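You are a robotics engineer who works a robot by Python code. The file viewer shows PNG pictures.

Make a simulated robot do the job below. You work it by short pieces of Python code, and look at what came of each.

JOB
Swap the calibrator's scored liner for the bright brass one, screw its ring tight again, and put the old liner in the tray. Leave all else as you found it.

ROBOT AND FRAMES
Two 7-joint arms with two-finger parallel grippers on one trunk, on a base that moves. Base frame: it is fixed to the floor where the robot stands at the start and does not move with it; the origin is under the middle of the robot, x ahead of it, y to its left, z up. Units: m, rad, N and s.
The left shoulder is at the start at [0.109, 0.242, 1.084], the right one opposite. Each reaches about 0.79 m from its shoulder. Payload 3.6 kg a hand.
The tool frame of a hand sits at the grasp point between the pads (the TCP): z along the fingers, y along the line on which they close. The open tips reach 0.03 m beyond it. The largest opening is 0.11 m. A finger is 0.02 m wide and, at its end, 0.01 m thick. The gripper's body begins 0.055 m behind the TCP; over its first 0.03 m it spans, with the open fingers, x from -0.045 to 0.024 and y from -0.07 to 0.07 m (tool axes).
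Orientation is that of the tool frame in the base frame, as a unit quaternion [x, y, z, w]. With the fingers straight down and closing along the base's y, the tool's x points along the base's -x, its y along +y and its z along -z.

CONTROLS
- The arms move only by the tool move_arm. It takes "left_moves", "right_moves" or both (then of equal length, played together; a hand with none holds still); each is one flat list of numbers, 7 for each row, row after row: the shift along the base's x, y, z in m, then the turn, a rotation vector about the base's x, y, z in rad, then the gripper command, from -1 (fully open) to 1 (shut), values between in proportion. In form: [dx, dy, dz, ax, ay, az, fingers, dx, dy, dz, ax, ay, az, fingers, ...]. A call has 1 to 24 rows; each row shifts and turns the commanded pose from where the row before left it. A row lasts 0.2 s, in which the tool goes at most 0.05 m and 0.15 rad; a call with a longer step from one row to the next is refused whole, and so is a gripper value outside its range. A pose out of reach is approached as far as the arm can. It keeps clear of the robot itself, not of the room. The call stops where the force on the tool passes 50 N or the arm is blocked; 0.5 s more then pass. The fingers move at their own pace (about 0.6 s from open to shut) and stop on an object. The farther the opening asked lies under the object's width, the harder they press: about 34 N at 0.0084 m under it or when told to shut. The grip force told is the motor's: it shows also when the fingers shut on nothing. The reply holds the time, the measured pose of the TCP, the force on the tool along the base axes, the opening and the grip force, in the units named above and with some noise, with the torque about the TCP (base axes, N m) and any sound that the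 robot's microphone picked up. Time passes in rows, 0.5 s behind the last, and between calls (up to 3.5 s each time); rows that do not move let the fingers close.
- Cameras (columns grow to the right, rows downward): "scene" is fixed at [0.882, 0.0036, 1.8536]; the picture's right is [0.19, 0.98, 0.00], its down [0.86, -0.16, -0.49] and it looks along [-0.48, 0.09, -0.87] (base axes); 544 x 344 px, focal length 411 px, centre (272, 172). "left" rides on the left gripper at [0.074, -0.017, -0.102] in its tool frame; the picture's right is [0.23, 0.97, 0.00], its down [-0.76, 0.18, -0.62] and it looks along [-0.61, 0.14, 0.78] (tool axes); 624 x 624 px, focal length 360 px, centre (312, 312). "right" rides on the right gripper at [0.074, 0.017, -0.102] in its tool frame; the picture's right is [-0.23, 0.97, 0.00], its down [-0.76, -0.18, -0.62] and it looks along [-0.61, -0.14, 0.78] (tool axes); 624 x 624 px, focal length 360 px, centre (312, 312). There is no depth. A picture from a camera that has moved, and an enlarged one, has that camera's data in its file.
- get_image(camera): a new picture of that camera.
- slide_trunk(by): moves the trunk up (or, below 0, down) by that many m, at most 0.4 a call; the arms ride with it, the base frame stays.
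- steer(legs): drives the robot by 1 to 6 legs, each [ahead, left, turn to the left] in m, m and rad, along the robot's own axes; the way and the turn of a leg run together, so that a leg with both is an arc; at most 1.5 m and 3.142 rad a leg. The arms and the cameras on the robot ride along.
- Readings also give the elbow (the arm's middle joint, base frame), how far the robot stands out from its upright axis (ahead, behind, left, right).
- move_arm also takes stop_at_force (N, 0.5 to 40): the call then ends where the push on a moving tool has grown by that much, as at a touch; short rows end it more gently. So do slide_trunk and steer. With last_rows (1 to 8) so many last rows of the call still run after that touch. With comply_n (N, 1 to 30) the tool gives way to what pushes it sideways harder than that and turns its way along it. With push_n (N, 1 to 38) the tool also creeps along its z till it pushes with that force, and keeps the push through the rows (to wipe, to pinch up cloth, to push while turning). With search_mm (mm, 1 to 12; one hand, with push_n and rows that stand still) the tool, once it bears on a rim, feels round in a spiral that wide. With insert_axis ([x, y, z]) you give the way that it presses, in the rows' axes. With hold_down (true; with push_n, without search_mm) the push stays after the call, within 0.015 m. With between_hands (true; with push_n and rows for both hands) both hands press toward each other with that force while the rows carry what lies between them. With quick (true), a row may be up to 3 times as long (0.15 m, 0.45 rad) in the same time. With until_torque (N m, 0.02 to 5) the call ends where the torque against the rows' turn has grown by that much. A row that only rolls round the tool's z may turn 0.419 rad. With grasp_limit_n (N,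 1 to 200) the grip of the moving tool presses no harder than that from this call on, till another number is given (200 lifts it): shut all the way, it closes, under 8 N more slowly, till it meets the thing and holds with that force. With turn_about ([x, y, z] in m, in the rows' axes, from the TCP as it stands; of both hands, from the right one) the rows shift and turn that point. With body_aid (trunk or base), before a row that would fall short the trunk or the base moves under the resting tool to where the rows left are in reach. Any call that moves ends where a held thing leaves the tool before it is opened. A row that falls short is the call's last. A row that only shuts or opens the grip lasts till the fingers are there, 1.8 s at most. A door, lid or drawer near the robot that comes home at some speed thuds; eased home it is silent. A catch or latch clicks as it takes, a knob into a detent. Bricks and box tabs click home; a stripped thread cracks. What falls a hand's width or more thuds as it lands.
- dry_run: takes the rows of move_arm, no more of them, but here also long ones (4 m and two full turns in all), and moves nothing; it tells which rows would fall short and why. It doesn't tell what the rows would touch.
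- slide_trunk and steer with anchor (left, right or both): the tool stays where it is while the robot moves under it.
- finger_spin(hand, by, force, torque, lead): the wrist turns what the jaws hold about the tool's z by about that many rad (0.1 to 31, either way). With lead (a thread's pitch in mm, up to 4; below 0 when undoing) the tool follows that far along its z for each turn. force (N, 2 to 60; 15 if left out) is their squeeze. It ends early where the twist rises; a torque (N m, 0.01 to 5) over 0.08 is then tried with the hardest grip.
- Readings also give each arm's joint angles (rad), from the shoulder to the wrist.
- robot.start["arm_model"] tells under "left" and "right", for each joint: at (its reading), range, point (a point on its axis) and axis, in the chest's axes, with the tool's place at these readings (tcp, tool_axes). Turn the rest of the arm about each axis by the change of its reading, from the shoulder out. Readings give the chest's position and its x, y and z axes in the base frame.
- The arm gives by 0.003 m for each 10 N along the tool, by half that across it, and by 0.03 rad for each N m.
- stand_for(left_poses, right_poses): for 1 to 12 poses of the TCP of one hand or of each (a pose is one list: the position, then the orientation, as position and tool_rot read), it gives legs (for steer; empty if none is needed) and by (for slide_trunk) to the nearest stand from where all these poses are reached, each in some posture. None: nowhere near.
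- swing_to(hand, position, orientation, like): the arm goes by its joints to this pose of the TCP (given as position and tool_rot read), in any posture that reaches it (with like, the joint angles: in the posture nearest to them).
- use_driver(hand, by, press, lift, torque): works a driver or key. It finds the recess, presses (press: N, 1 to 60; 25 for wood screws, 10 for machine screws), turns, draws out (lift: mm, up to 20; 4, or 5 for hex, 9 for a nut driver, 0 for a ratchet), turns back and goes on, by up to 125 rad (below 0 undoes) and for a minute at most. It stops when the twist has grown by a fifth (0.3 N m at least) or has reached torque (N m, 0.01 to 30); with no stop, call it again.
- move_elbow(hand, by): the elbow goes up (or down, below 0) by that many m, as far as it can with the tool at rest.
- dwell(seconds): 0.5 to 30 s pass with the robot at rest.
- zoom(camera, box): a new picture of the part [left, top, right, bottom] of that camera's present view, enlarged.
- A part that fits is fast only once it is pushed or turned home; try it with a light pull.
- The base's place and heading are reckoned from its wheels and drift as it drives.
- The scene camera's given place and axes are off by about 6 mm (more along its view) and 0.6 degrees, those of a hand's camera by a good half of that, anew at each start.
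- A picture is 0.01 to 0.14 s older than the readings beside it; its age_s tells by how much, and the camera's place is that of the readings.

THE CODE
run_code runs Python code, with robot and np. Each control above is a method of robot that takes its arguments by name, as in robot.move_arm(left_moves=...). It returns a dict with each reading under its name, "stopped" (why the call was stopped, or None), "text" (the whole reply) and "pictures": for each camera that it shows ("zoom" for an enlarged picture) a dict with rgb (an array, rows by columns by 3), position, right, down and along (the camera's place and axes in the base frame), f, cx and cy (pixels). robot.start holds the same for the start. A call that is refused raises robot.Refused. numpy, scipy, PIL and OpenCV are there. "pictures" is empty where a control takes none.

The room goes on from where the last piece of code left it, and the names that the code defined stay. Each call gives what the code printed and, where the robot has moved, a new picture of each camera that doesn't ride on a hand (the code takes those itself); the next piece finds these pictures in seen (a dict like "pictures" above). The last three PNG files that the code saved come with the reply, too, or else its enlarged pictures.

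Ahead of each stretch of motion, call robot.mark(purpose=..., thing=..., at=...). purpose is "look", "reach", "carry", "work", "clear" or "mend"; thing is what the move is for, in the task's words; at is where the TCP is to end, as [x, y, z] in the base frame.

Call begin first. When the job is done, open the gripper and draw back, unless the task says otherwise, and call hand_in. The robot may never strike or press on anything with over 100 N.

Request:
begin()

```text
The code runs in /workdir/runs/start0.
time: 0.0
left_position: [0.2792, 0.4253, 1.0384]
left_tool_rot: [0.0, 1.0, 0.001, 0.0]
left_wrist_force: [0.2, 0.6, 0.4]
left_torque: [-0.02, 0.0, -0.01]
left_grip_width: 0.1101
left_grasp_force: 0.1
left_joint angles: [0.784, 2.56, -0.541, 2.335, 2.751, -1.422, 0.483]
left_elbow: [0.0034, 0.427, 1.3131]
right_position: [0.555, -0.3551, 1.1056]
right_tool_rot: [0.001, 1.0, 0.001, -0.001]
right_wrist_force: [0.2, -0.2, -0.2]
right_torque: [0.0, 0.0, -0.03]
right_grip_width: 0.11
right_grasp_force: 0.0
right_joint angles: [2.361, 0.866, -1.721, 1.346, -2.229, 2.447, 2.7]
right_elbow: [0.3035, -0.4601, 1.1964]
trunk travel left (down, up): [-0.202, 0.561]
robot x, y, heading: [0.0005, 0.0, -0.001]
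stands out: [0.609, 0.27, 0.499, 0.527]
chest position: [0.0895, 0.0008, 1.0885]
chest axes: [[0.9683, 0.0, -0.2498], [0.0, 1.0, 0.0], [0.2498, 0.0, 0.9683]]
at 0 s; pictures: scene
```

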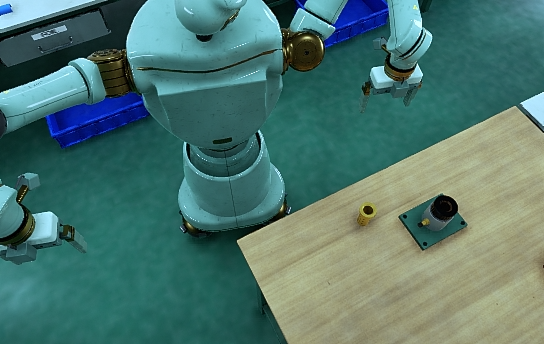

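```python
from PIL import Image
import json
print(robot.start.keys())
print(robot.start['arm_model'])
def save(p,name):
    Image.fromarray(p['rgb']).save(name)
z=robot.zoom(camera='scene',box=[340,170,490,265])
print(z['text'])
print({k:v for k,v in z['pictures']['zoom'].items() if k!='rgb'}, z['pictures']['zoom']['rgb'].shape)
save(z['pictures']['zoom'],'z.png')
l=robot.get_image(camera='left'); save(l['pictures']['left'],'l.png')
r=robot.get_image(camera='right'); save(r['pictures']['right'],'r.png')
```

```text
dict_keys(['stopped', 'text', 'time', 'left_position', 'left_tool_rot', 'left_wrist_force', 'left_torque', 'left_grip_width', 'left_grasp_force', 'left_joint angles', 'left_elbow', 'right_position', 'right_tool_rot', 'right_wrist_force', 'right_torque', 'right_grip_width', 'right_grasp_force', 'right_joint angles', 'right_elbow', 'trunk travel left (down, up)', 'robot x, y, heading', 'stands out', 'chest position', 'chest axes', 'pictures', 'arm_model'])
{'left': {'at': [0.784, 2.55987, -0.5414, 2.33595, 2.75081, -1.42227, 0.48293], 'range': [[-1.15192, 2.96706], [-0.40143, 2.56563], [-2.56563, 2.56563], [0.03491, 2.51327], [-2.86234, 2.86234], [-2.86234, 2.86234], [-3.00197, 3.00197]], 'point': [[0.0194, 0.1737, 0.0002], [0.0194, 0.2417, 0.0002], [-0.0358, 0.2931, 0.0555], [-0.1412, 0.4257, 0.1965], [-0.0461, 0.4395, 0.2063], [0.1479, 0.4258, 0.1833], [0.1617, 0.4258, 0.13]], 'axis': [[0.0, -1.0, 0.0], [0.7078, 0.0, 0.7064], [0.5902, -0.5494, -0.5914], [-0.0321, 0.716, -0.6973], [-0.9906, 0.07, 0.1175], [-0.5136, -0.7673, 0.3839], [-0.2497, -0.0002, 0.9683]], 'slides': [False, False, False, False, False, False, False], 'tcp': [0.1954, 0.4258, -0.0007], 'tool_axes': [[-0.9683, -0.0008, -0.2497], [-0.0008, 1.0, 0.0], [0.2497, 0.0002, -0.9683]]}, 'right': {'at':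 [2.36213, 0.86499, -1.72142, 1.34547, -2.22809, 2.44608, 2.7002], 'range': [[-1.15192, 2.96706], [-0.40143, 2.56563], [-2.56563, 2.56563], [0.03491, 2.51327], [-2.86234, 2.86234], [-2.86234, 2.86234], [-3.00197, 3.00197]], 'point': [[0.0194, -0.1737, 0.0002], [0.0194, -0.2417, 0.0002], [0.0621, -0.313, 0.0434], [0.1801, -0.4605, 0.1567], [0.2554, -0.4443, 0.2152], [0.3966, -0.3552, 0.3175], [0.4103, -0.3552, 0.2642]], 'axis': [[0.0, -1.0, 0.0], [0.7117, 0.0, -0.7025], [0.4557, -0.7611, 0.4616], [-0.6234, 0.0973, 0.7758], [0.7211, 0.4551, 0.5224], [0.4833, 0.7829, -0.3918], [0.25, 0.0, -0.9682]], 'slides': [False, False, False, False, False, False, False], 'tcp': [0.4441, -0.3552, 0.1335], 'tool_axes': [[-0.9682, 0.0001, -0.25], [0.0001, 1.0, 0.0], [0.25, 0.0, -0.9682]]}}
3.62 times; it has an f, cx and cy of its own
{'position': array([0.882 , 0.0036, 1.8536]), 'right': array([0.1876, 0.9823, 0.    ]), 'down': array([ 0.8581, -0.1639, -0.4866]), 'along': array([-0.478 ,  0.0913, -0.8736]), 'f': 1488.3, 'cx': -245.8, 'cy': 7.2, 'age_s': 0.08} (344, 544, 3)
at 0 s; pictures: z.png, l.png, r.png
```

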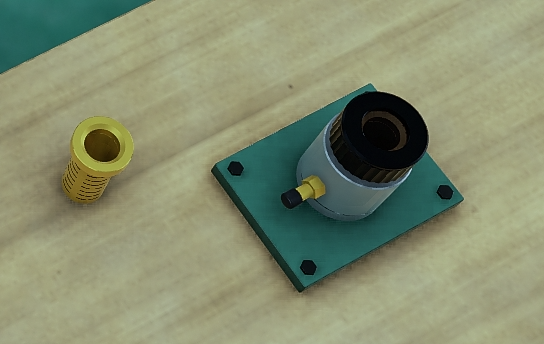

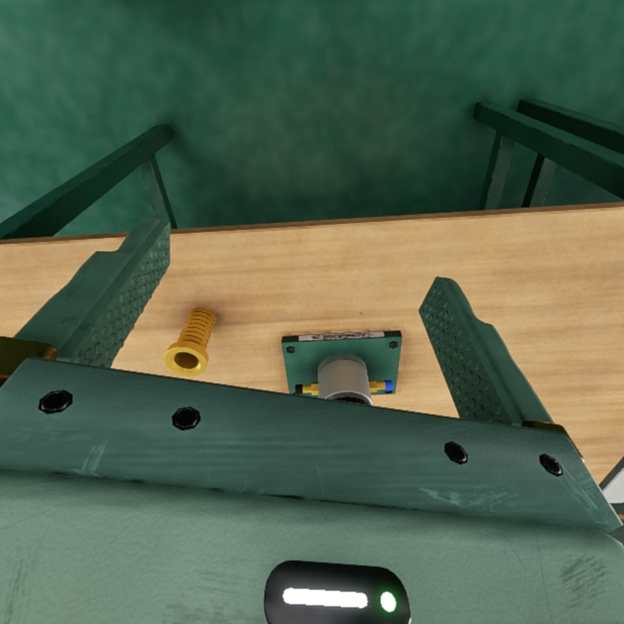

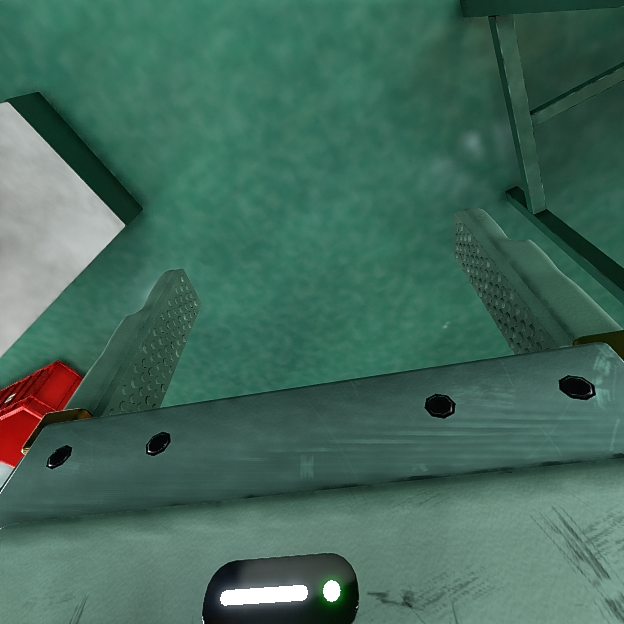

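```python
def zm(cam,box,name):
    z=robot.zoom(camera=cam,box=box); p=z['pictures']['zoom']; save(p,name); return p
s0=robot.get_image(camera='scene')['pictures']['scene']
l0=l['pictures']['left']
print({k:v for k,v in l0.items() if k!='rgb'})
za=zm('scene',[395,180,485,255],'za.png')
zb=zm('scene',[424,60,544,290],'zb.png')
zc=zm('left',[260,290,420,450],'zc.png')
print(za['rgb'].shape,zb['rgb'].shape,zc['rgb'].shape)
```

```text
{'position': array([0.2035, 0.4084, 1.1419]), 'right': array([-0.2263,  0.9741,  0.0016]), 'down': array([0.7619, 0.176 , 0.6233]), 'along': array([ 0.6068,  0.1422, -0.782 ]), 'f': 360.0, 'cx': 312.0, 'cy': 312.0, 'age_s': 0.096}
(344, 544, 3) (344, 544, 3) (624, 624, 3)
at 0 s; pictures: za.png, zb.png, zc.png
```

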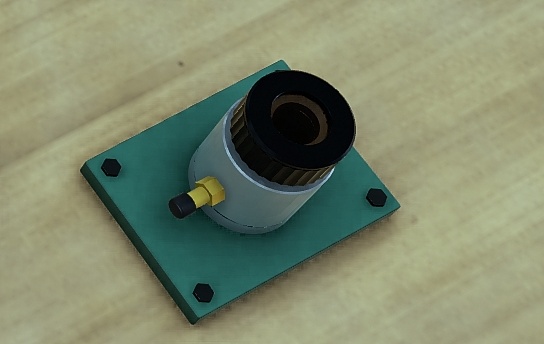

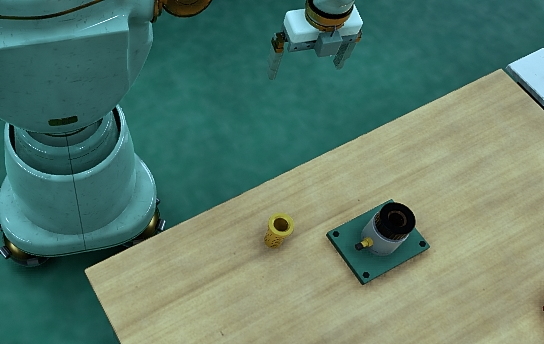

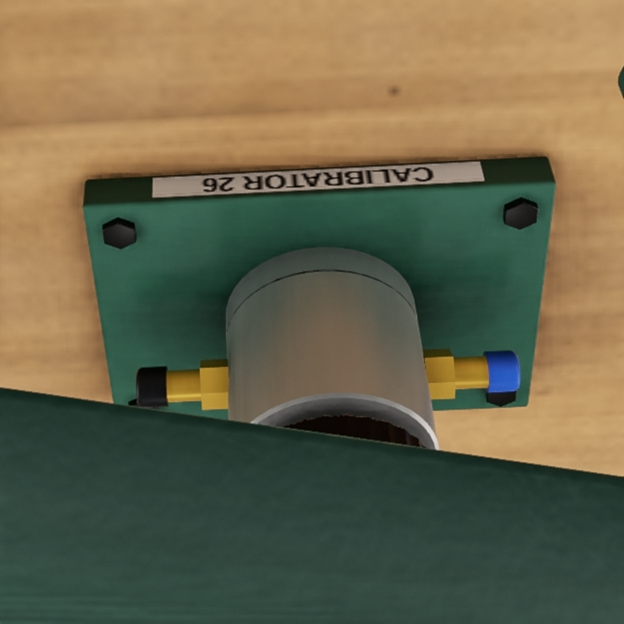

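```python
def ray(p,u,v):
    d=np.array(p['along'])+np.array(p['right'])*(u-p['cx'])/p['f']+np.array(p['down'])*(v-p['cy'])/p['f']
    return np.array(p['position'],float),d/np.linalg.norm(d)
def tri(*obs):
    A=np.zeros((3,3));b=np.zeros(3)
    for p,u,v in obs:
        o,d=ray(p,u,v);M=np.eye(3)-np.outer(d,d);A+=M;b+=M@o
    x=np.linalg.solve(A,b)
    res=[np.linalg.norm(np.cross(x-ray(p,u,v)[0],ray(p,u,v)[1])) for p,u,v in obs]
    return x.round(4),np.round(res,4)
def onz(p,u,v,z):
    o,d=ray(p,u,v);return o+d*(z-o[2])/d[2]
def proj(p,X):
    d=np.array(X)-p['position'];zz=d@p['along']
    return np.array([p['cx']+p['f']*(d@p['right'])/zz,p['cy']+p['f']*(d@p['down'])/zz]).T
print('bolt',tri((za,111,166),(zc,119,235)))
print('corner',tri((za,84,162),(zc,83,208)))
print('corner2',tri((za,282,60),(zc,555,182)))
print('spot',tri((za,180,63),(zc,393,91)))
print('black cap',tri((za,182,205),(zc,152,386)))
zd=zm('scene',[337,195,397,233],'zd.png')
ze=zm('left',[140,290,244,394],'ze.png')
zf=zm('left',[480,370,624,540],'zf.png')
```

```text
bolt (array([0.5186, 0.4487, 0.8169]), array([0.0065, 0.0065]))
corner (array([0.5122, 0.4354, 0.8137]), array([0.0069, 0.0069]))
corner2 (array([0.4684, 0.5779, 0.8137]), array([0.0067, 0.0067]))
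spot (array([0.4542, 0.5217, 0.8007]), array([0.0067, 0.0067]))
black cap (array([0.558 , 0.4689, 0.8433]), array([0.0061, 0.0061]))
at 0 s; pictures: zd.png, ze.png, zf.png
```

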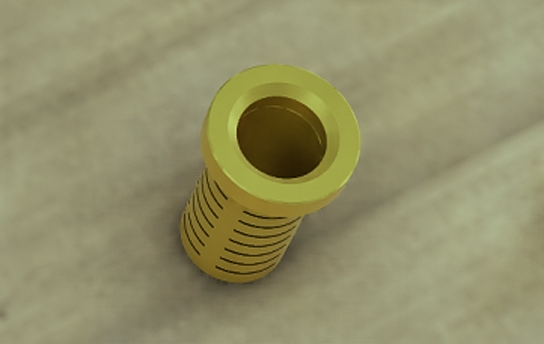

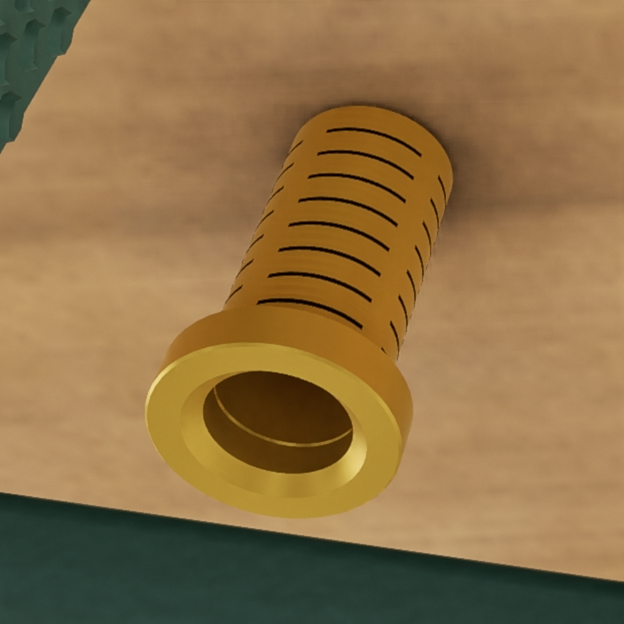

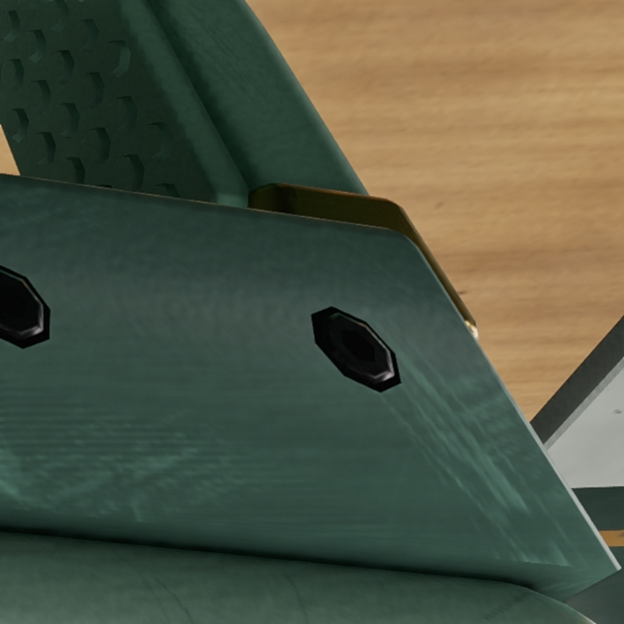

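```python
print('liner top',tri((zd,282,133),(ze,273,430)))
for nm,p,u,v in [('tray corner',zf,535,430),('tray e',zf,624,318),('tray',zf,580,490),('tray2',zf,624,487),('tray3',zf,624,530),
  ('tbl corner',s0,237,240),('tbl corner2',s0,516,106),('tbl',s0,287,343),('edge thing',s0,543,265),('tblL',l0,0,241),('tblR',l0,624,204),
  ('linerbase',ze,370,165),('linerbase s',zd,235,232)]:
    print(nm,onz(p,u,v,0.80).round(3))
for z in [0.87,0.89,0.9,0.91,0.92]:
    print(z,onz(za,300,120,z).round(4),np.linalg.norm(onz(za,245,110,z)-onz(za,356,128,z)))
print('plate centre',onz(za,(111+376)/2,(166+197)/2,0.817))
print('plate corners',[onz(za,u,v,0.8137).round(3) for u,v in [(84,162),(282,60),(400,205),(196,321)]])
print('liner flange',np.linalg.norm(onz(ze,146,410,0.87)-onz(ze,402,445,0.87)),np.linalg.norm(onz(ze,289,148,0.80)-onz(ze,454,180,0.80)))
zg=zm('scene',[500,230,544,300],'zg.png')
zh=zm('scene',[0,0,272,172],'zh.png')
```

```text
liner top (array([0.5045, 0.3357, 0.8741]), array([0.0059, 0.0059]))
tray corner [0.774 1.129 0.8  ]
tray e [0.666 1.09  0.8  ]
tray [0.83  1.206 0.8  ]
tray2 [0.822 1.228 0.8  ]
tray3 [0.87  1.271 0.8  ]
tbl corner [ 0.493 -0.018  0.8  ]
tbl corner2 [0.214 0.932 0.8  ]
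tbl [0.77  0.061 0.8  ]
edge thing [0.71  0.755 0.8  ]
tblL [0.45 0.13 0.8 ]
tblR [0.268 0.738 0.8  ]
linerbase [0.508 0.34  0.8  ]
linerbase s [0.503 0.331 0.8  ]
0.87 [0.5299 0.535  0.87  ] 0.062091741417438416
0.89 [0.5371 0.5242 0.89  ] 0.06082920092501394
0.9 [0.5406 0.5188 0.9   ] 0.06019793067880173
0.91 [0.5442 0.5134 0.91  ] 0.05956666043258937
0.92 [0.5478 0.508  0.92  ] 0.05893539018637717
plate centre [0.54220891 0.51528405 0.817     ]
plate corners [array([0.511, 0.428, 0.814]), array([0.47 , 0.57 , 0.814]), array([0.573, 0.602, 0.814]), array([0.617, 0.458, 0.814])]
liner flange 0.0451377888821651 0.03325355758216686
at 0 s; pictures: zg.png, zh.png
```

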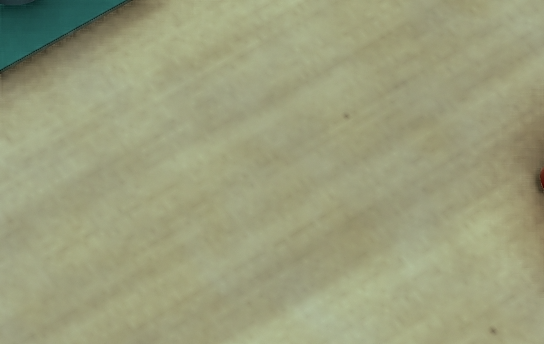

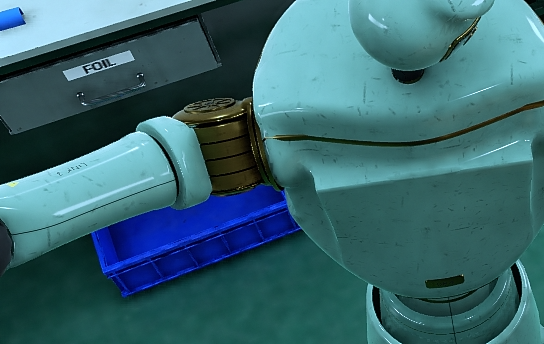

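```python
from scipy.spatial.transform import Rotation as Rot
st=dict(robot.start)
def upd(r,show=True):
    global st
    st.update({k:v for k,v in r.items() if k not in('pictures',)})
    if show:
        print('t',r.get('time'),'stopped',r.get('stopped'))
        for k in ['left_position','left_tool_rot','left_wrist_force','left_torque','left_grip_width','left_grasp_force','left_joint angles','left_elbow']:
            print(' ',k,r.get(k))
    return r
def Rdown(yaw): return Rot.from_euler('z',yaw)*Rot.from_quat([0,1,0,0])
def gcmd(w): return float(np.clip(1-2*w/0.11,-1,1))
def rows_to(pos,R,g,step=0.04,rstep=0.12,p0=None,R0=None,g0=None,n=None):
    p0=np.array(st['left_position']) if p0 is None else np.array(p0)
    R0=Rot.from_quat(st['left_tool_rot']) if R0 is None else R0
    d=np.array(pos)-p0; rv=(R*R0.inv()).as_rotvec() if R is not None else np.zeros(3)
    if n is None: n=max(1,int(np.ceil(max(np.linalg.norm(d)/step,np.linalg.norm(rv)/rstep))))
    return [list(d/n)+list(rv/n)+[g] for i in range(n)]
def flat(rows): return [float(x) for r in rows for x in r]
def mv(rows,**kw):
    r=robot.move_arm(left_moves=flat(rows),**kw); return upd(r)
def pic(name,cam='left'):
    p=robot.get_image(camera=cam)['pictures'][cam]; save(p,name)
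    p['tcp']=np.array(st['left_position']);p['q']=np.array(st['left_tool_rot']);return p
rows=rows_to([0.44,0.48,1.01],Rdown(0.25),-1)
print(robot.dry_run(left_moves=flat(rows+rows_to([0.543,0.517,0.92],Rdown(0.3),-1,p0=[0.44,0.48,1.01],R0=Rdown(0.25))))['text'])
robot.mark(purpose='reach',thing="calibrator's ring",at=[0.543,0.517,0.92])
r=mv(rows)
print(r['text']); print(r['pictures'].keys())
l1=pic('l1.png')
```

```text
every row is in reach
t 1.6 stopped None
  left_position [0.4398, 0.4816, 1.0102]
  left_tool_rot [-0.123, 0.992, -0.001, 0.0]
  left_wrist_force [-0.7, 0.6, 0.3]
  left_torque [0.0, -0.01, -0.01]
  left_grip_width 0.1101
  left_grasp_force 0.0
  left_joint angles [0.134, 2.253, -0.096, 1.773, 2.655, -1.489, 0.782]
  left_elbow [0.1622, 0.4866, 1.2738]
time: 1.6
left_position: [0.4398, 0.4816, 1.0102]
left_tool_rot: [-0.123, 0.992, -0.001, 0.0]
left_wrist_force: [-0.7, 0.6, 0.3]
left_torque: [0.0, -0.01, -0.01]
left_grip_width: 0.1101
left_grasp_force: 0.0
left_joint angles: [0.134, 2.253, -0.096, 1.773, 2.655, -1.489, 0.782]
left_elbow: [0.1622, 0.4866, 1.2738]
right_position: [0.5547, -0.3553, 1.1058]
right_tool_rot: [0.001, 1.0, 0.001, -0.001]
right_wrist_force: [-0.1, 0.6, -0.1]
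right_torque: [-0.02, -0.03, 0.0]
right_grip_width: 0.11
right_grasp_force: 0.1
right_joint angles: [2.363, 0.866, -1.723, 1.346, -2.229, 2.447, 2.698]
right_elbow: [0.3028, -0.4607, 1.1965]
left joints allow a turn about the tool's z of: [4.363, -2.443]
trunk travel left (down, up): [-0.202, 0.561]
robot x, y, heading: [0.0005, 0.0, -0.001]
stands out: [0.608, 0.27, 0.559, 0.527]
chest position: [0.0893, 0.0009, 1.0884]
chest axes: [[0.9683, 0.0, -0.2498], [0.0, 1.0, -0.0001], [0.2498, 0.0001, 0.9683]]
dict_keys([])
at 2 s; pictures: scene, l1.png
```

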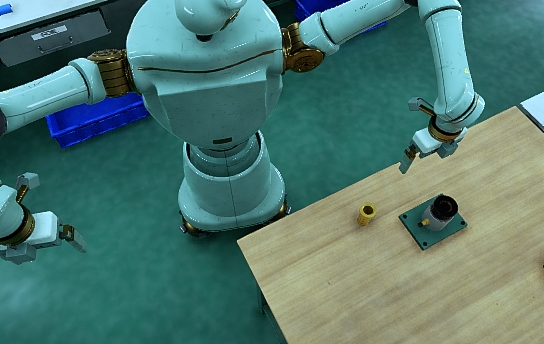

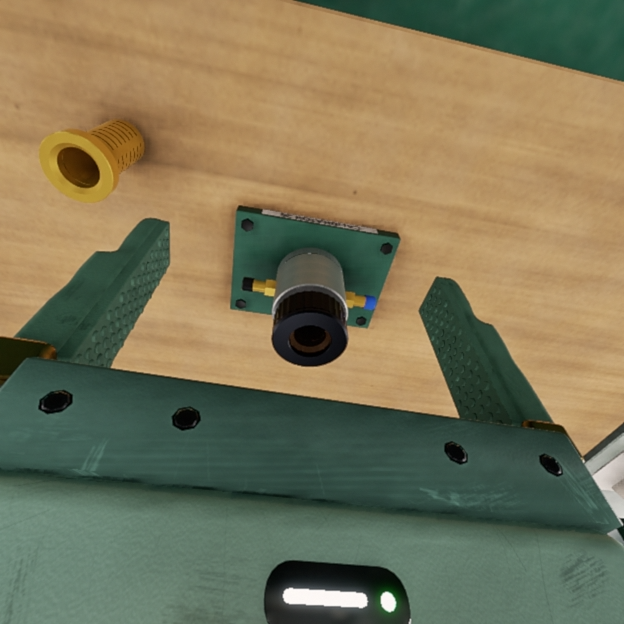

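```python
z1=zm('left',[222,195,412,385],'z1.png')
z2=zm('left',[258,270,362,374],'z2.png')
z3=zm('left',[30,100,154,224],'z3.png')
```

```text
at 2 s; pictures: z1.png, z2.png, z3.png
```

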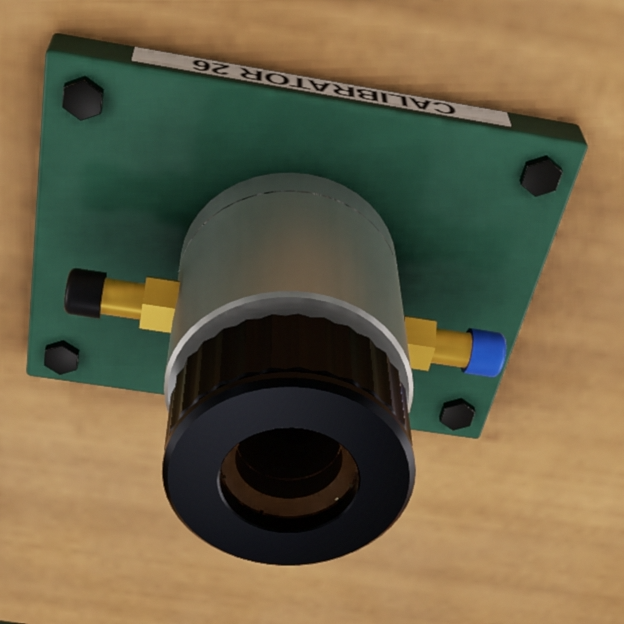

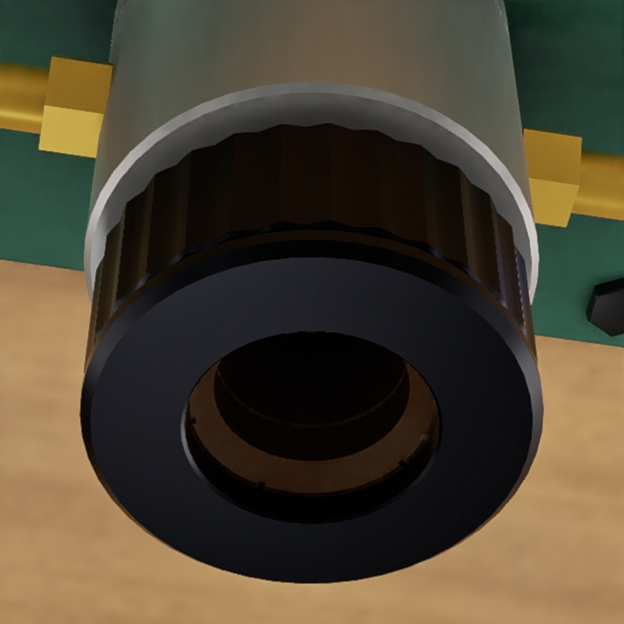

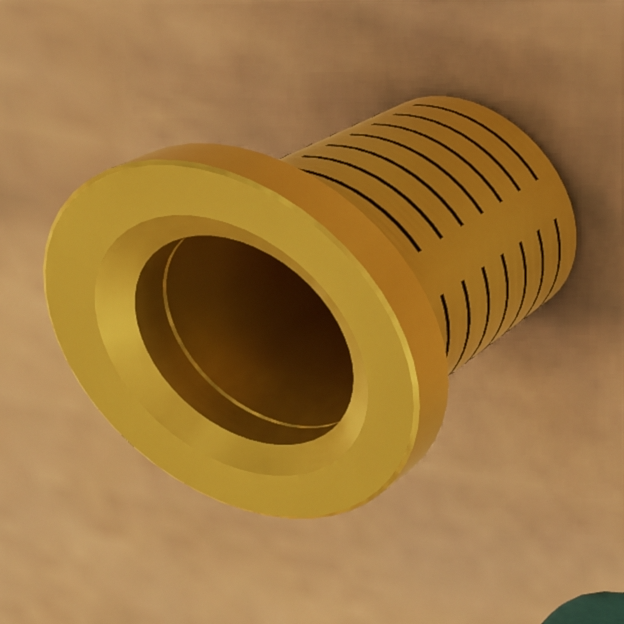

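```python
from scipy.optimize import least_squares
print('bolt1',tri((z1,83,100),(zc,119,235)))
print('bolt2',tri((z1,541,178),(zc,520,216)))
print('corner',tri((z1,46,50),(zc,83,208)))
print('corner2',tri((z1,588,146),(zc,555,182)))
print('spot',tri((l1,354.5,191),(zc,393,91)))
def circ(p,pts,z):
    P=np.array([onz(p,u,v,z)[:2] for u,v in pts])
    A=np.c_[2*P,np.ones(len(P))];s=np.linalg.lstsq(A,(P**2).sum(1),rcond=None)[0]
    c=s[:2];rr=np.sqrt(s[2]+c@c);return c.round(4),round(rr,4),round(np.std(np.linalg.norm(P-c,axis=1)),5)
hole=[(181,424),(310,331),(441,425),(310,523),(215,362),(405,361)]
for z in [0.89,0.9,0.905,0.91,0.915,0.92]:
    print(z,'ring hole',circ(z2,hole,z),'outer',circ(z2,[(91,420),(310,256),(532,420),(310,582)],z))
print('bolts',np.mean([onz(z1,u,v,0.817) for u,v in [(83,100),(541,178),(61,359),(457,416)]],0))
for z in [0.865,0.87,0.875,0.88]:
    print(z,circ(z3,[(135,305),(205,235),(354,380),(280,444)],z),circ(ze,[(203,412),(268,371),(353,432),(290,473)],z))
```

```text
bolt1 (array([0.522 , 0.4568, 0.8164]), array([0.0017, 0.0017]))
bolt2 (array([0.484 , 0.5792, 0.818 ]), array([0.0012, 0.0012]))
corner (array([0.5137, 0.4433, 0.8153]), array([0.0015, 0.0015]))
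corner2 (array([0.4714, 0.5871, 0.8135]), array([0.0013, 0.0013]))
spot (array([0.4559, 0.5293, 0.8021]), array([0.001, 0.001]))
0.89 ring hole (array([0.5595, 0.5402]), np.float64(0.0184), np.float64(6e-05)) outer (array([0.5593, 0.5402]), np.float64(0.0311), np.float64(0.00012))
0.9 ring hole (array([0.5512, 0.536 ]), np.float64(0.0176), np.float64(6e-05)) outer (array([0.5509, 0.5359]), np.float64(0.0297), np.float64(0.00012))
0.905 ring hole (array([0.547 , 0.5338]), np.float64(0.0172), np.float64(6e-05)) outer (array([0.5468, 0.5338]), np.float64(0.029), np.float64(0.00011))
0.91 ring hole (array([0.5428, 0.5317]), np.float64(0.0167), np.float64(6e-05)) outer (array([0.5426, 0.5317]), np.float64(0.0283), np.float64(0.00011))
0.915 ring hole (array([0.5386, 0.5296]), np.float64(0.0163), np.float64(6e-05)) outer (array([0.5384, 0.5296]), np.float64(0.0276), np.float64(0.00011))
0.92 ring hole (array([0.5344, 0.5275]), np.float64(0.0159), np.float64(5e-05)) outer (array([0.5342, 0.5275]), np.float64(0.0269), np.float64(0.00011))
bolts [0.54533314 0.53235741 0.817     ]
0.865 (array([0.5101, 0.3418]), np.float64(0.0134), np.float64(2e-05)) (array([0.516 , 0.3394]), np.float64(0.0134), np.float64(1e-05))
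0.87 (array([0.5074, 0.3439]), np.float64(0.0132), np.float64(2e-05)) (array([0.5104, 0.3407]), np.float64(0.0132), np.float64(1e-05))
0.875 (array([0.5046, 0.346 ]), np.float64(0.0129), np.float64(2e-05)) (array([0.5047, 0.3419]), np.float64(0.013), np.float64(1e-05))
0.88 (array([0.5018, 0.3481]), np.float64(0.0126), np.float64(2e-05)) (array([0.4991, 0.3432]), np.float64(0.0127), np.float64(1e-05))
at 2 s; pictures: none, as the robot has not moved
```

```python
f1=zm('left',[90,200,194,304],'f1.png')
f2=zm('left',[400,260,504,364],'f2.png')
sg=zm('scene',[385,90,495,180],'sg.png')
```

```text
at 2 s; pictures: f1.png, f2.png, sg.png
```

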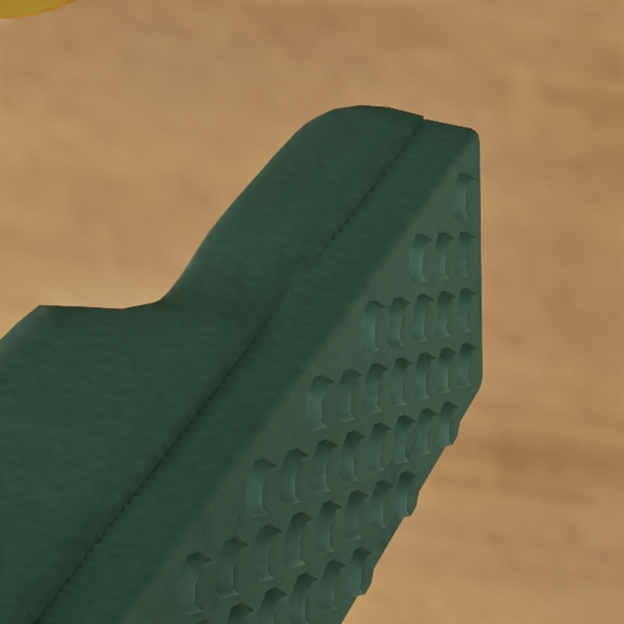

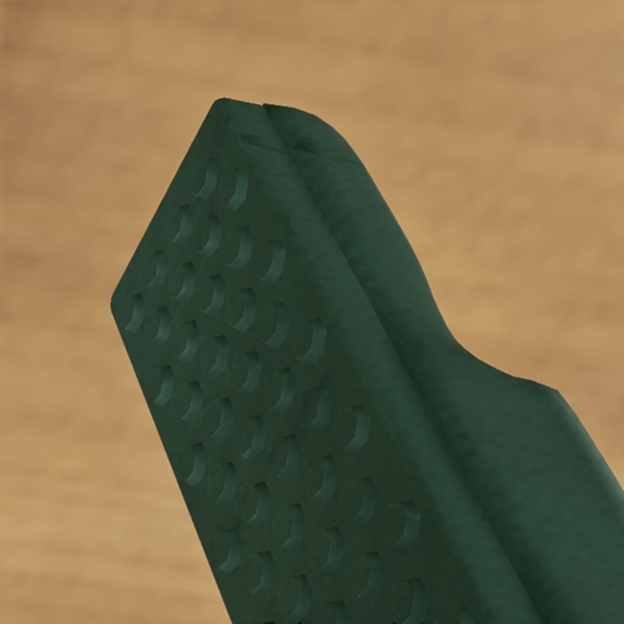

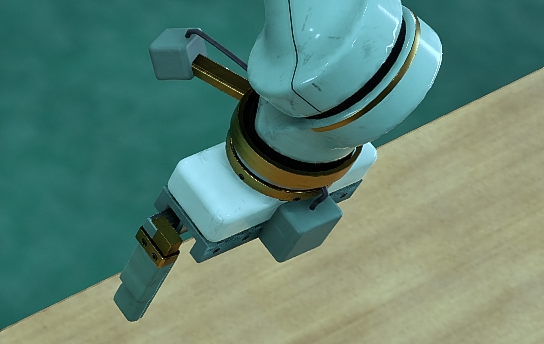

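```python
def totool(p,tcp,q):
    R=Rot.from_quat(q).as_matrix()
    d=dict(p); d['position']=R.T@(p['position']-tcp)
    for k in('right','down','along'): d[k]=R.T@p[k]
    return d
tf1=totool(f1,l1['tcp'],l1['q']);tf2=totool(f2,l1['tcp'],l1['q'])
print({k:tf1[k] for k in('position','right','down','along')})
t0=totool(l0,np.array(robot.start['left_position']),robot.start['left_tool_rot'])
print({k:t0[k] for k in('position','right','down','along')})
def ony(p,u,v,y):
    o,d=ray(p,u,v);return o+d*(y-o[1])/d[1]
for p,u,v,y in [(tf1,480,130,-.055),(tf1,483,386,-.055),(tf2,217,96,.055),(tf2,109,305,.055)]:
    print(ony(p,u,v,y).round(4),onz(p,u,v,0.03).round(4))
```

```text
{'position': array([ 0.07359389, -0.01838649, -0.10244558]), 'right': array([ 0.2272296 ,  0.97388565, -0.00197781]), 'down': array([-0.7623752 ,  0.17661866, -0.62253964]), 'along': array([-0.6058823 ,  0.14301093,  0.78256844])}
{'position': array([ 0.0757    , -0.01669297, -0.10353359]), 'right': array([2.26300000e-01, 9.74101252e-01, 3.48201252e-04]), 'down': array([-0.7619    ,  0.17724625, -0.62294675]), 'along': array([-0.6068    ,  0.14063572,  0.78228284])}
[ 0.0089 -0.055   0.0181] [ 0.0025 -0.0586  0.03  ]
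[-0.0091 -0.055   0.018 ] [-0.0173 -0.0586  0.03  ]
[0.0018 0.055  0.0319] [0.0028 0.054  0.03  ]
[-0.018   0.055   0.0315] [-0.017   0.0542  0.03  ]
at 2 s; pictures: none, as the robot has not moved
```

```python
for p in (l1,z1,z2,z3,f1,f2): print(p['position'],p['along'],p['right'],p['age_s'])
for p in (l0,zc,ze,zf): print(p['position'],p['along'],p['right'],p['age_s'])
g=robot.get_image(camera='left');print(g['text'],g.keys())
R=Rot.from_quat(st['left_tool_rot']);T=np.array(st['left_position'])
for P in [(-.01,-.055,.026),(-.01,-.065,.026),(.01,-.065,.026),(.01,-.055,.026)]:
    print(P,proj(sg,T+R.apply(P)))
am=robot.start['arm_model']['left']
def fk(q,s):
    p=np.array(am['tcp']);A=np.array(am['tool_axes']).T
    for i in range(6,-1,-1):
        Ri=Rot.from_rotvec(np.array(am['axis'][i])*(q[i]-am['at'][i])).as_matrix();o=np.array(am['point'][i])
        p=o+Ri@(p-o);A=Ri@A
    C=np.array(s['chest axes']).T
    return np.array(s['chest position'])+C@p,C@A
print(fk(st['left_joint angles'],st),fk(robot.start['left_joint angles'],robot.start))
```

```text
[0.3729 0.446  1.1127] [ 0.5528  0.2851 -0.783 ] [-4.582e-01  8.889e-01  1.000e-04] 0.111
[0.3729 0.446  1.1127] [ 0.5528  0.2851 -0.783 ] [-4.582e-01  8.889e-01  1.000e-04] 0.111
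[0.3729 0.446  1.1127] [ 0.5528  0.2851 -0.783 ] [-4.582e-01  8.889e-01  1.000e-04] 0.111
[0.3729 0.446  1.1127] [ 0.5528  0.2851 -0.783 ] [-4.582e-01  8.889e-01  1.000e-04] 0.111
[0.3729 0.446  1.1127] [ 0.5528  0.2851 -0.783 ] [-4.582e-01  8.889e-01  1.000e-04] 0.111
[0.3729 0.446  1.1127] [ 0.5528  0.2851 -0.783 ] [-4.582e-01  8.889e-01  1.000e-04] 0.111
[0.2035 0.4084 1.1419] [ 0.6068  0.1422 -0.782 ] [-0.2263  0.9741  0.0016] 0.096
[0.2035 0.4084 1.1419] [ 0.6068  0.1422 -0.782 ] [-0.2263  0.9741  0.0016] 0.096
[0.2035 0.4084 1.1419] [ 0.6068  0.1422 -0.782 ] [-0.2263  0.9741  0.0016] 0.096
[0.2035 0.4084 1.1419] [ 0.6068  0.1422 -0.782 ] [-0.2263  0.9741  0.0016] 0.096
taken dict_keys(['stopped', 'text', 'taken', 'pictures'])
(-0.01, -0.055, 0.026) [166.11190436 303.02573692]
(-0.01, -0.065, 0.026) [152.93293985 308.79771344]
(0.01, -0.065, 0.026) [135.16307876 284.0823437 ]
(0.01, -0.055, 0.026) [148.26318168 278.41167731]
(array([0.43949566, 0.48081935, 1.01007102]), array([[-0.96918299, -0.24623586, -0.00184529],
       [-0.24627483,  0.96920313, -0.00200691],
       [ 0.00228361, -0.00149405, -0.99997626]])) (array([0.27880544, 0.4267496 , 1.03928893]), array([[-9.99978675e-01, -1.46007969e-03,  9.96985053e-04],
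       [-1.48501370e-03,  9.99999178e-01,  3.91580898e-04],
       [-9.97405842e-04,  3.89894859e-04, -9.99979401e-01]]))
at 2 s; pictures: none, as the robot has not moved
```

```python
rows=rows_to([0.540,0.533,0.958],Rdown(-0.9),-1,step=0.02,rstep=0.14)
print(len(rows),robot.dry_run(left_moves=flat(rows))['text'])
r=mv(rows)
l2=pic('l2.png')
c=proj(l2,[0.54,0.533,0.9]);print(c)
z4=zm('left',[int(c[0]-100),int(c[1]-100),int(c[0]+100),int(c[1]+100)],'z4.png')
print(totool(l2,l2['tcp'],l2['q'])['position'],fk(st['left_joint angles'],st))
```

```text
9 every row is in reach
t 4.4 stopped None
  left_position [0.5399, 0.5316, 0.9576]
  left_tool_rot [0.435, 0.901, 0.0, -0.001]
  left_wrist_force [0.3, -0.2, 0.9]
  left_torque [-0.01, -0.02, 0.02]
  left_grip_width 0.1101
  left_grasp_force 0.0
  left_joint angles [-0.531, 2.157, 0.464, 1.23, 2.583, -1.623, -0.457]
  left_elbow [0.2549, 0.494, 1.1951]
[313.6628411  227.50576198]
[ 0.07465078 -0.01731242 -0.10265078] (array([0.53865051, 0.53354094, 0.95762219]), array([[-6.24700308e-01,  7.80866376e-01, -4.03951806e-03],
       [ 7.80833522e-01,  6.24697682e-01,  5.14450904e-04],
       [ 2.92542677e-03, -2.83325515e-03, -9.99974858e-01]]))
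at 4 s; pictures: scene, l2.png, z4.png
```

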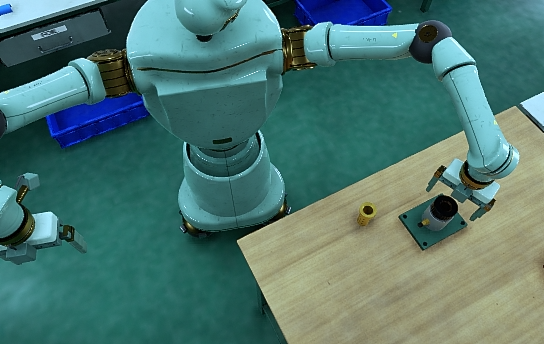

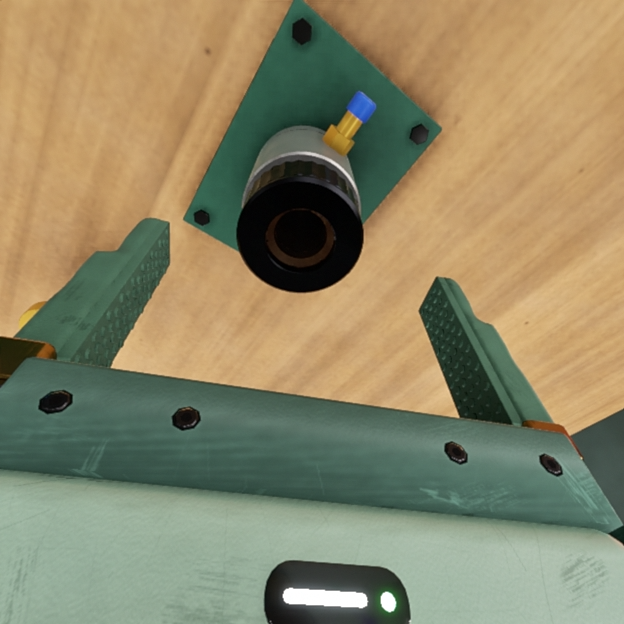

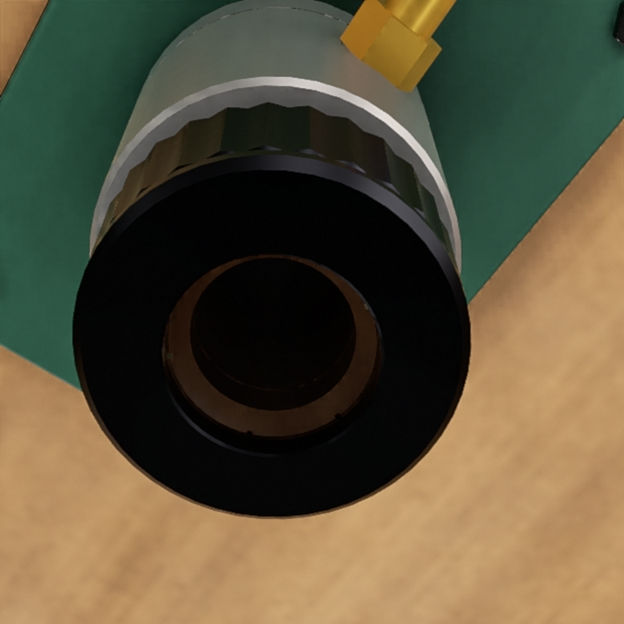

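```python
z5=zm('left',[190,0,346,156],'z5.png')
z6=zm('left',[340,70,444,174],'z6.png')
z7=zm('left',[150,160,254,264],'z7.png')
```

```text
at 4 s; pictures: z5.png, z6.png, z7.png
```

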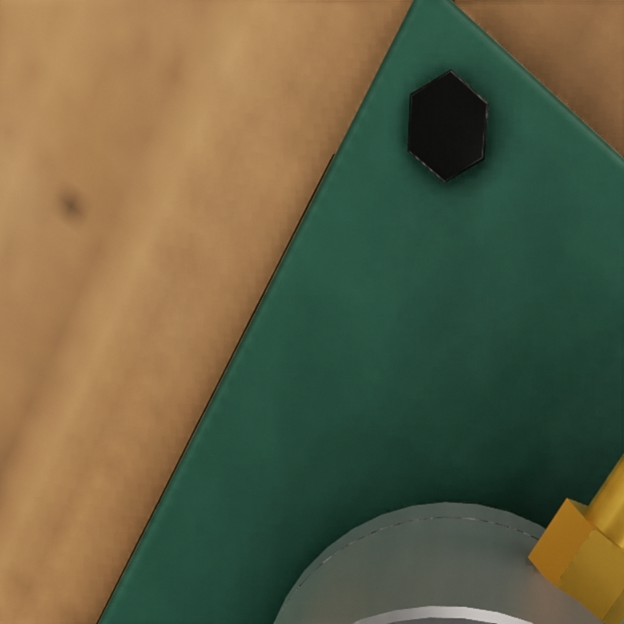

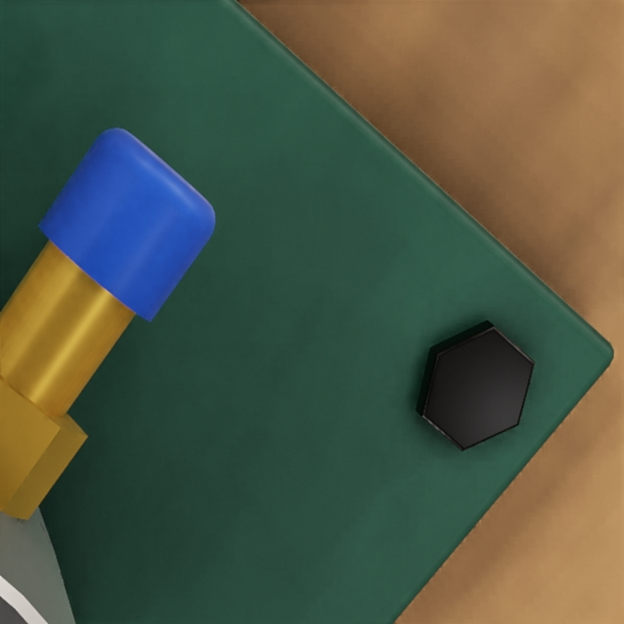

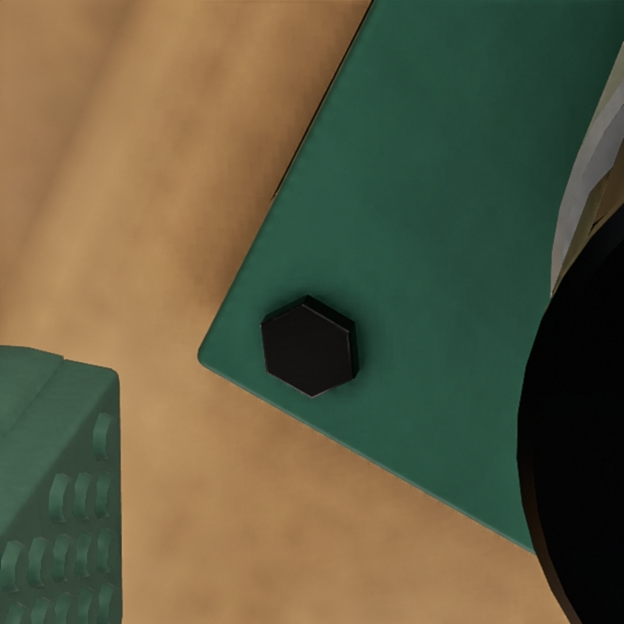

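```python
def corr(p,x):
    A=np.array([p['right'],p['down'],p['along']]).T
    A2=A@Rot.from_rotvec(x[3:6]).as_matrix()
    d=dict(p);d['position']=p['position']+A@x[:3];d['right'],d['down'],d['along']=A2.T
    return d
obs={'b1':[(zc,119,236),(z1,83,101),(z7,307,351)],
     'b2':[(zc,521,216),(z1,542,179),(z5,448,125)],
     'b3':[(z1,458,417),(z6,479,388)],
     'spot':[(zc,393,91),(l1,354.5,191),(z5,70,205)]}
circs={'hole':[(z2,hole),(z4,[(163,350),(272,253),(383,345),(272,454),(210,436),(365,300)])],
       'flat':[(z2,[(91,420),(310,256),(532,420),(170,302),(450,301)]),(z4,[(272,169),(180,192),(370,195),(440,262)])],
       'body':[(z2,[(310,82),(85,255),(538,258),(160,135),(460,135)]),(z4,[(272,77),(91,235),(461,240),(150,122),(400,124)])]}
names=list(obs);cn=list(circs)
def res(x,usef):
    r=list(x[:3]/0.003*0.7)+list(x[3:6]/0.005*0.7)
    for i,n in enumerate(names):
        X=x[6+3*i:9+3*i]
        for p,u,v in obs[n]:
            o,d=ray(corr(p,x),u,v);r+=list(np.cross(X-o,d)/0.001)
    k=6+3*len(names);c=x[k:k+2]
    for i,n in enumerate(cn):
        z,rad=x[k+2+2*i:k+4+2*i]
        for p,pts in circs[n]:
            q=corr(p,x)
            for u,v in pts: r.append((np.linalg.norm(onz(q,u,v,z)[:2]-c)-rad)/0.001)
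    r+=list(((x[6:8]+x[12:14])/2-c)/0.0005)
    if usef:
        zt,hw=x[-2:]
        for p,u,v,P in [(tf1,480,130,(hw,-.055,zt)),(tf1,483,386,(-hw,-.055,zt)),(tf2,217,96,(hw,.055,zt)),(tf2,109,305,(-hw,.055,zt))]:
            p=dict(p);p['position']=np.array([0.0745,-0.0173,-0.1025])
            o,d=ray(corr(p,x),u,v);r+=list(np.cross(np.array(P)-o,d)/0.0007)
    return np.array(r)
x0=np.r_[np.zeros(6),np.concatenate([tri(*obs[n])[0] for n in names]),0.54,0.533,0.907,0.017,0.907,0.029,0.88,0.036,0.027,0.01]
for uf in (0,1):
    s=least_squares(res,x0,args=(uf,),x_scale=0.001);x=s.x
    print(uf,'cam',x[:6].round(4),'\n',x[6:18].reshape(-1,3).round(4),'\n',x[18:].round(4),'rms',np.sqrt(np.mean(s.fun**2)))
xc=x[:6].copy()
```

```text
0 cam [ 0.0027 -0.0048 -0.0038  0.0046  0.0048  0.0006] 
 [[0.5125 0.4584 0.8171]
 [0.4752 0.5812 0.8171]
 [0.5595 0.6069 0.8175]
 [0.4479 0.5314 0.7999]] 
 [5.36000e-01 5.32800e-01 9.07400e-01 1.67000e-02 9.07900e-01 2.84000e-02
 8.75400e-01 3.19000e-02 1.49295e+01 3.94439e+01] rms 0.30941278931598776
1 cam [ 0.0017 -0.0031 -0.0024  0.0041  0.0048  0.0031] 
 [[0.5132 0.458  0.8195]
 [0.4765 0.5797 0.8197]
 [0.5593 0.6046 0.8221]
 [0.4494 0.5304 0.8023]] 
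 [0.5362 0.5316 0.9103 0.0164 0.9108 0.028  0.8787 0.0314 0.0277 0.0097] rms 0.3648239570276715
at 4 s; pictures: none, as the robot has not moved
```

```python
C=np.array([0.5362,0.5320])
def zat(p,u,v,c,rad):
    o,d=ray(corr(p,xc),u,v)
    a=d[:2]@d[:2];b=2*d[:2]@(o[:2]-c);cc=(o[:2]-c)@(o[:2]-c)-rad**2
    D=np.sqrt(b*b-4*a*cc);return [round(o[2]+d[2]*t,4) for t in((-b-D)/2/a,(-b+D)/2/a)]
print('ring bottom',zat(z2,328,123,C,0.030),'knurl top',zat(z2,330,222,C,0.030),zat(z4,270,102,C,0.030),zat(z4,268,145,C,0.030))
rows=rows_to([*C,0.913],Rdown(-0.9),gcmd(0.078),step=0.015)
rows+=[[0,0,0,0,0,0,1]]+[[0,0,0,0,0,0,1]]
r=mv(rows)
print(r['text'])
l3=pic('l3.png')
```

```text
ring bottom [np.float64(0.8846), np.float64(0.7985)] knurl top [np.float64(0.9055), np.float64(0.8274)] [np.float64(0.8876), np.float64(0.6708)] [np.float64(0.9076), np.float64(0.7155)]
t 6.3 stopped None
  left_position [0.5371, 0.5323, 0.9137]
  left_tool_rot [0.435, 0.9, 0.0, 0.002]
  left_wrist_force [1.6, -0.5, 1.9]
  left_torque [0.21, -0.06, 0.05]
  left_grip_width 0.0593
  left_grasp_force 33.7
  left_joint angles [-0.599, 2.121, 0.466, 1.279, 2.499, -1.496, -0.487]
  left_elbow [0.2583, 0.5006, 1.1817]
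time: 6.3
left_position: [0.5371, 0.5323, 0.9137]
left_tool_rot: [0.435, 0.9, 0.0, 0.002]
left_wrist_force: [1.6, -0.5, 1.9]
left_mean force: [1.69, 0.14, 1.55]
left_torque: [0.21, -0.06, 0.05]
left_grip_width: 0.0593
left_grasp_force: 33.7
left_joint angles: [-0.599, 2.121, 0.466, 1.279, 2.499, -1.496, -0.487]
left_elbow: [0.2583, 0.5006, 1.1817]
right_position: [0.5553, -0.3555, 1.1053]
right_tool_rot: [0.001, 1.0, 0.001, -0.002]
right_wrist_force: [-0.8, -0.3, 0.1]
right_mean force: [0.46, -0.08, -0.35]
right_torque: [-0.01, 0.02, -0.03]
right_grip_width: 0.11
right_grasp_force: 0.0
right_joint angles: [2.363, 0.866, -1.723, 1.346, -2.229, 2.447, 2.698]
right_elbow: [0.3028, -0.4607, 1.1965]
left joints allow a turn about the tool's z of: [2.618, -3.665]
trunk travel left (down, up): [-0.202, 0.561]
robot x, y, heading: [0.0005, 0.0, -0.001]
stands out: [0.609, 0.27, 0.602, 0.527]
chest position: [0.0898, 0.0007, 1.0883]
chest axes: [[0.9682, -0.0001, -0.2503], [0.0001, 1.0, 0.0001], [0.2503, -0.0001, 0.9682]]
at 6 s; pictures: scene, l3.png
```

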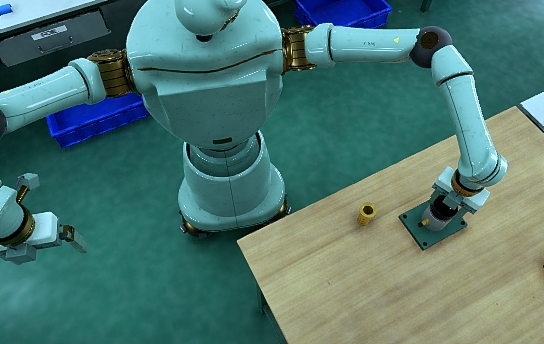

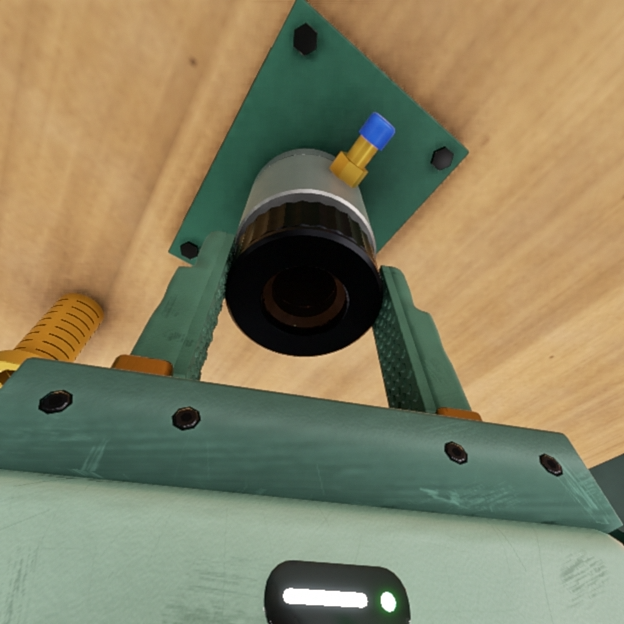

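```python
z8=zm('left',[204,175,404,375],'z8.png')
robot.mark(purpose='work',thing="calibrator's ring",at=[0.5365,0.532,0.92])
r=mv([[0,0,0,0,0,0.02,1]]*4)
```

```text
t 7.4 stopped None
  left_position [0.537, 0.5323, 0.9136]
  left_tool_rot [0.398, 0.917, 0.0, 0.004]
  left_wrist_force [1.4, -1.0, 2.3]
  left_torque [-0.22, 0.18, 0.01]
  left_grip_width 0.0593
  left_grasp_force 34.0
  left_joint angles [-0.59, 2.126, 0.447, 1.283, 2.505, -1.482, -0.415]
  left_elbow [0.2583, 0.5004, 1.1821]
at 7 s; pictures: scene, z8.png
```

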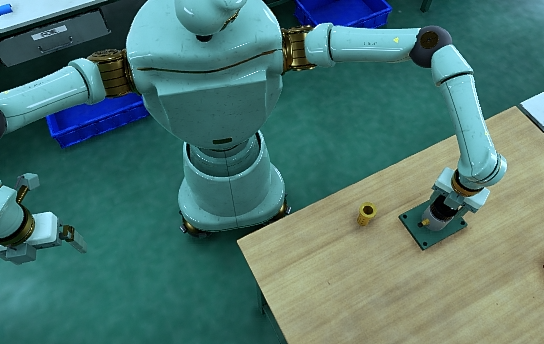

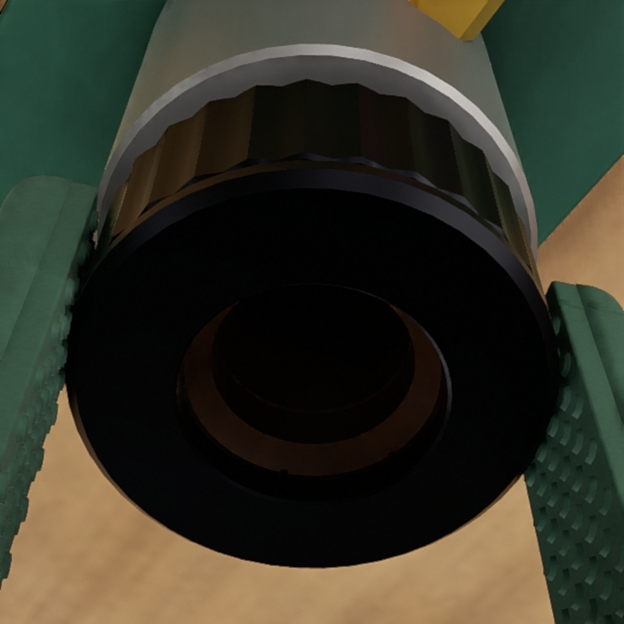

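```python
r=mv([[0,0,0.002*0.28/6.283,0,0,0.28,1]]*6)
l4=pic('l4.png')
z9=zm('left',[204,175,404,375],'z9.png')
```

```text
t 9.0 stopped None
  left_position [0.5362, 0.5314, 0.914]
  left_tool_rot [-0.42, 0.908, 0.002, 0.0]
  left_wrist_force [0.6, -3.1, 2.3]
  left_torque [-0.03, 0.01, -0.02]
  left_grip_width 0.0593
  left_grasp_force 33.9
  left_joint angles [-0.543, 2.197, 0.307, 1.285, 2.587, -1.405, 1.206]
  left_elbow [0.2666, 0.4905, 1.1986]
at 9 s; pictures: scene, l4.png, z9.png
```

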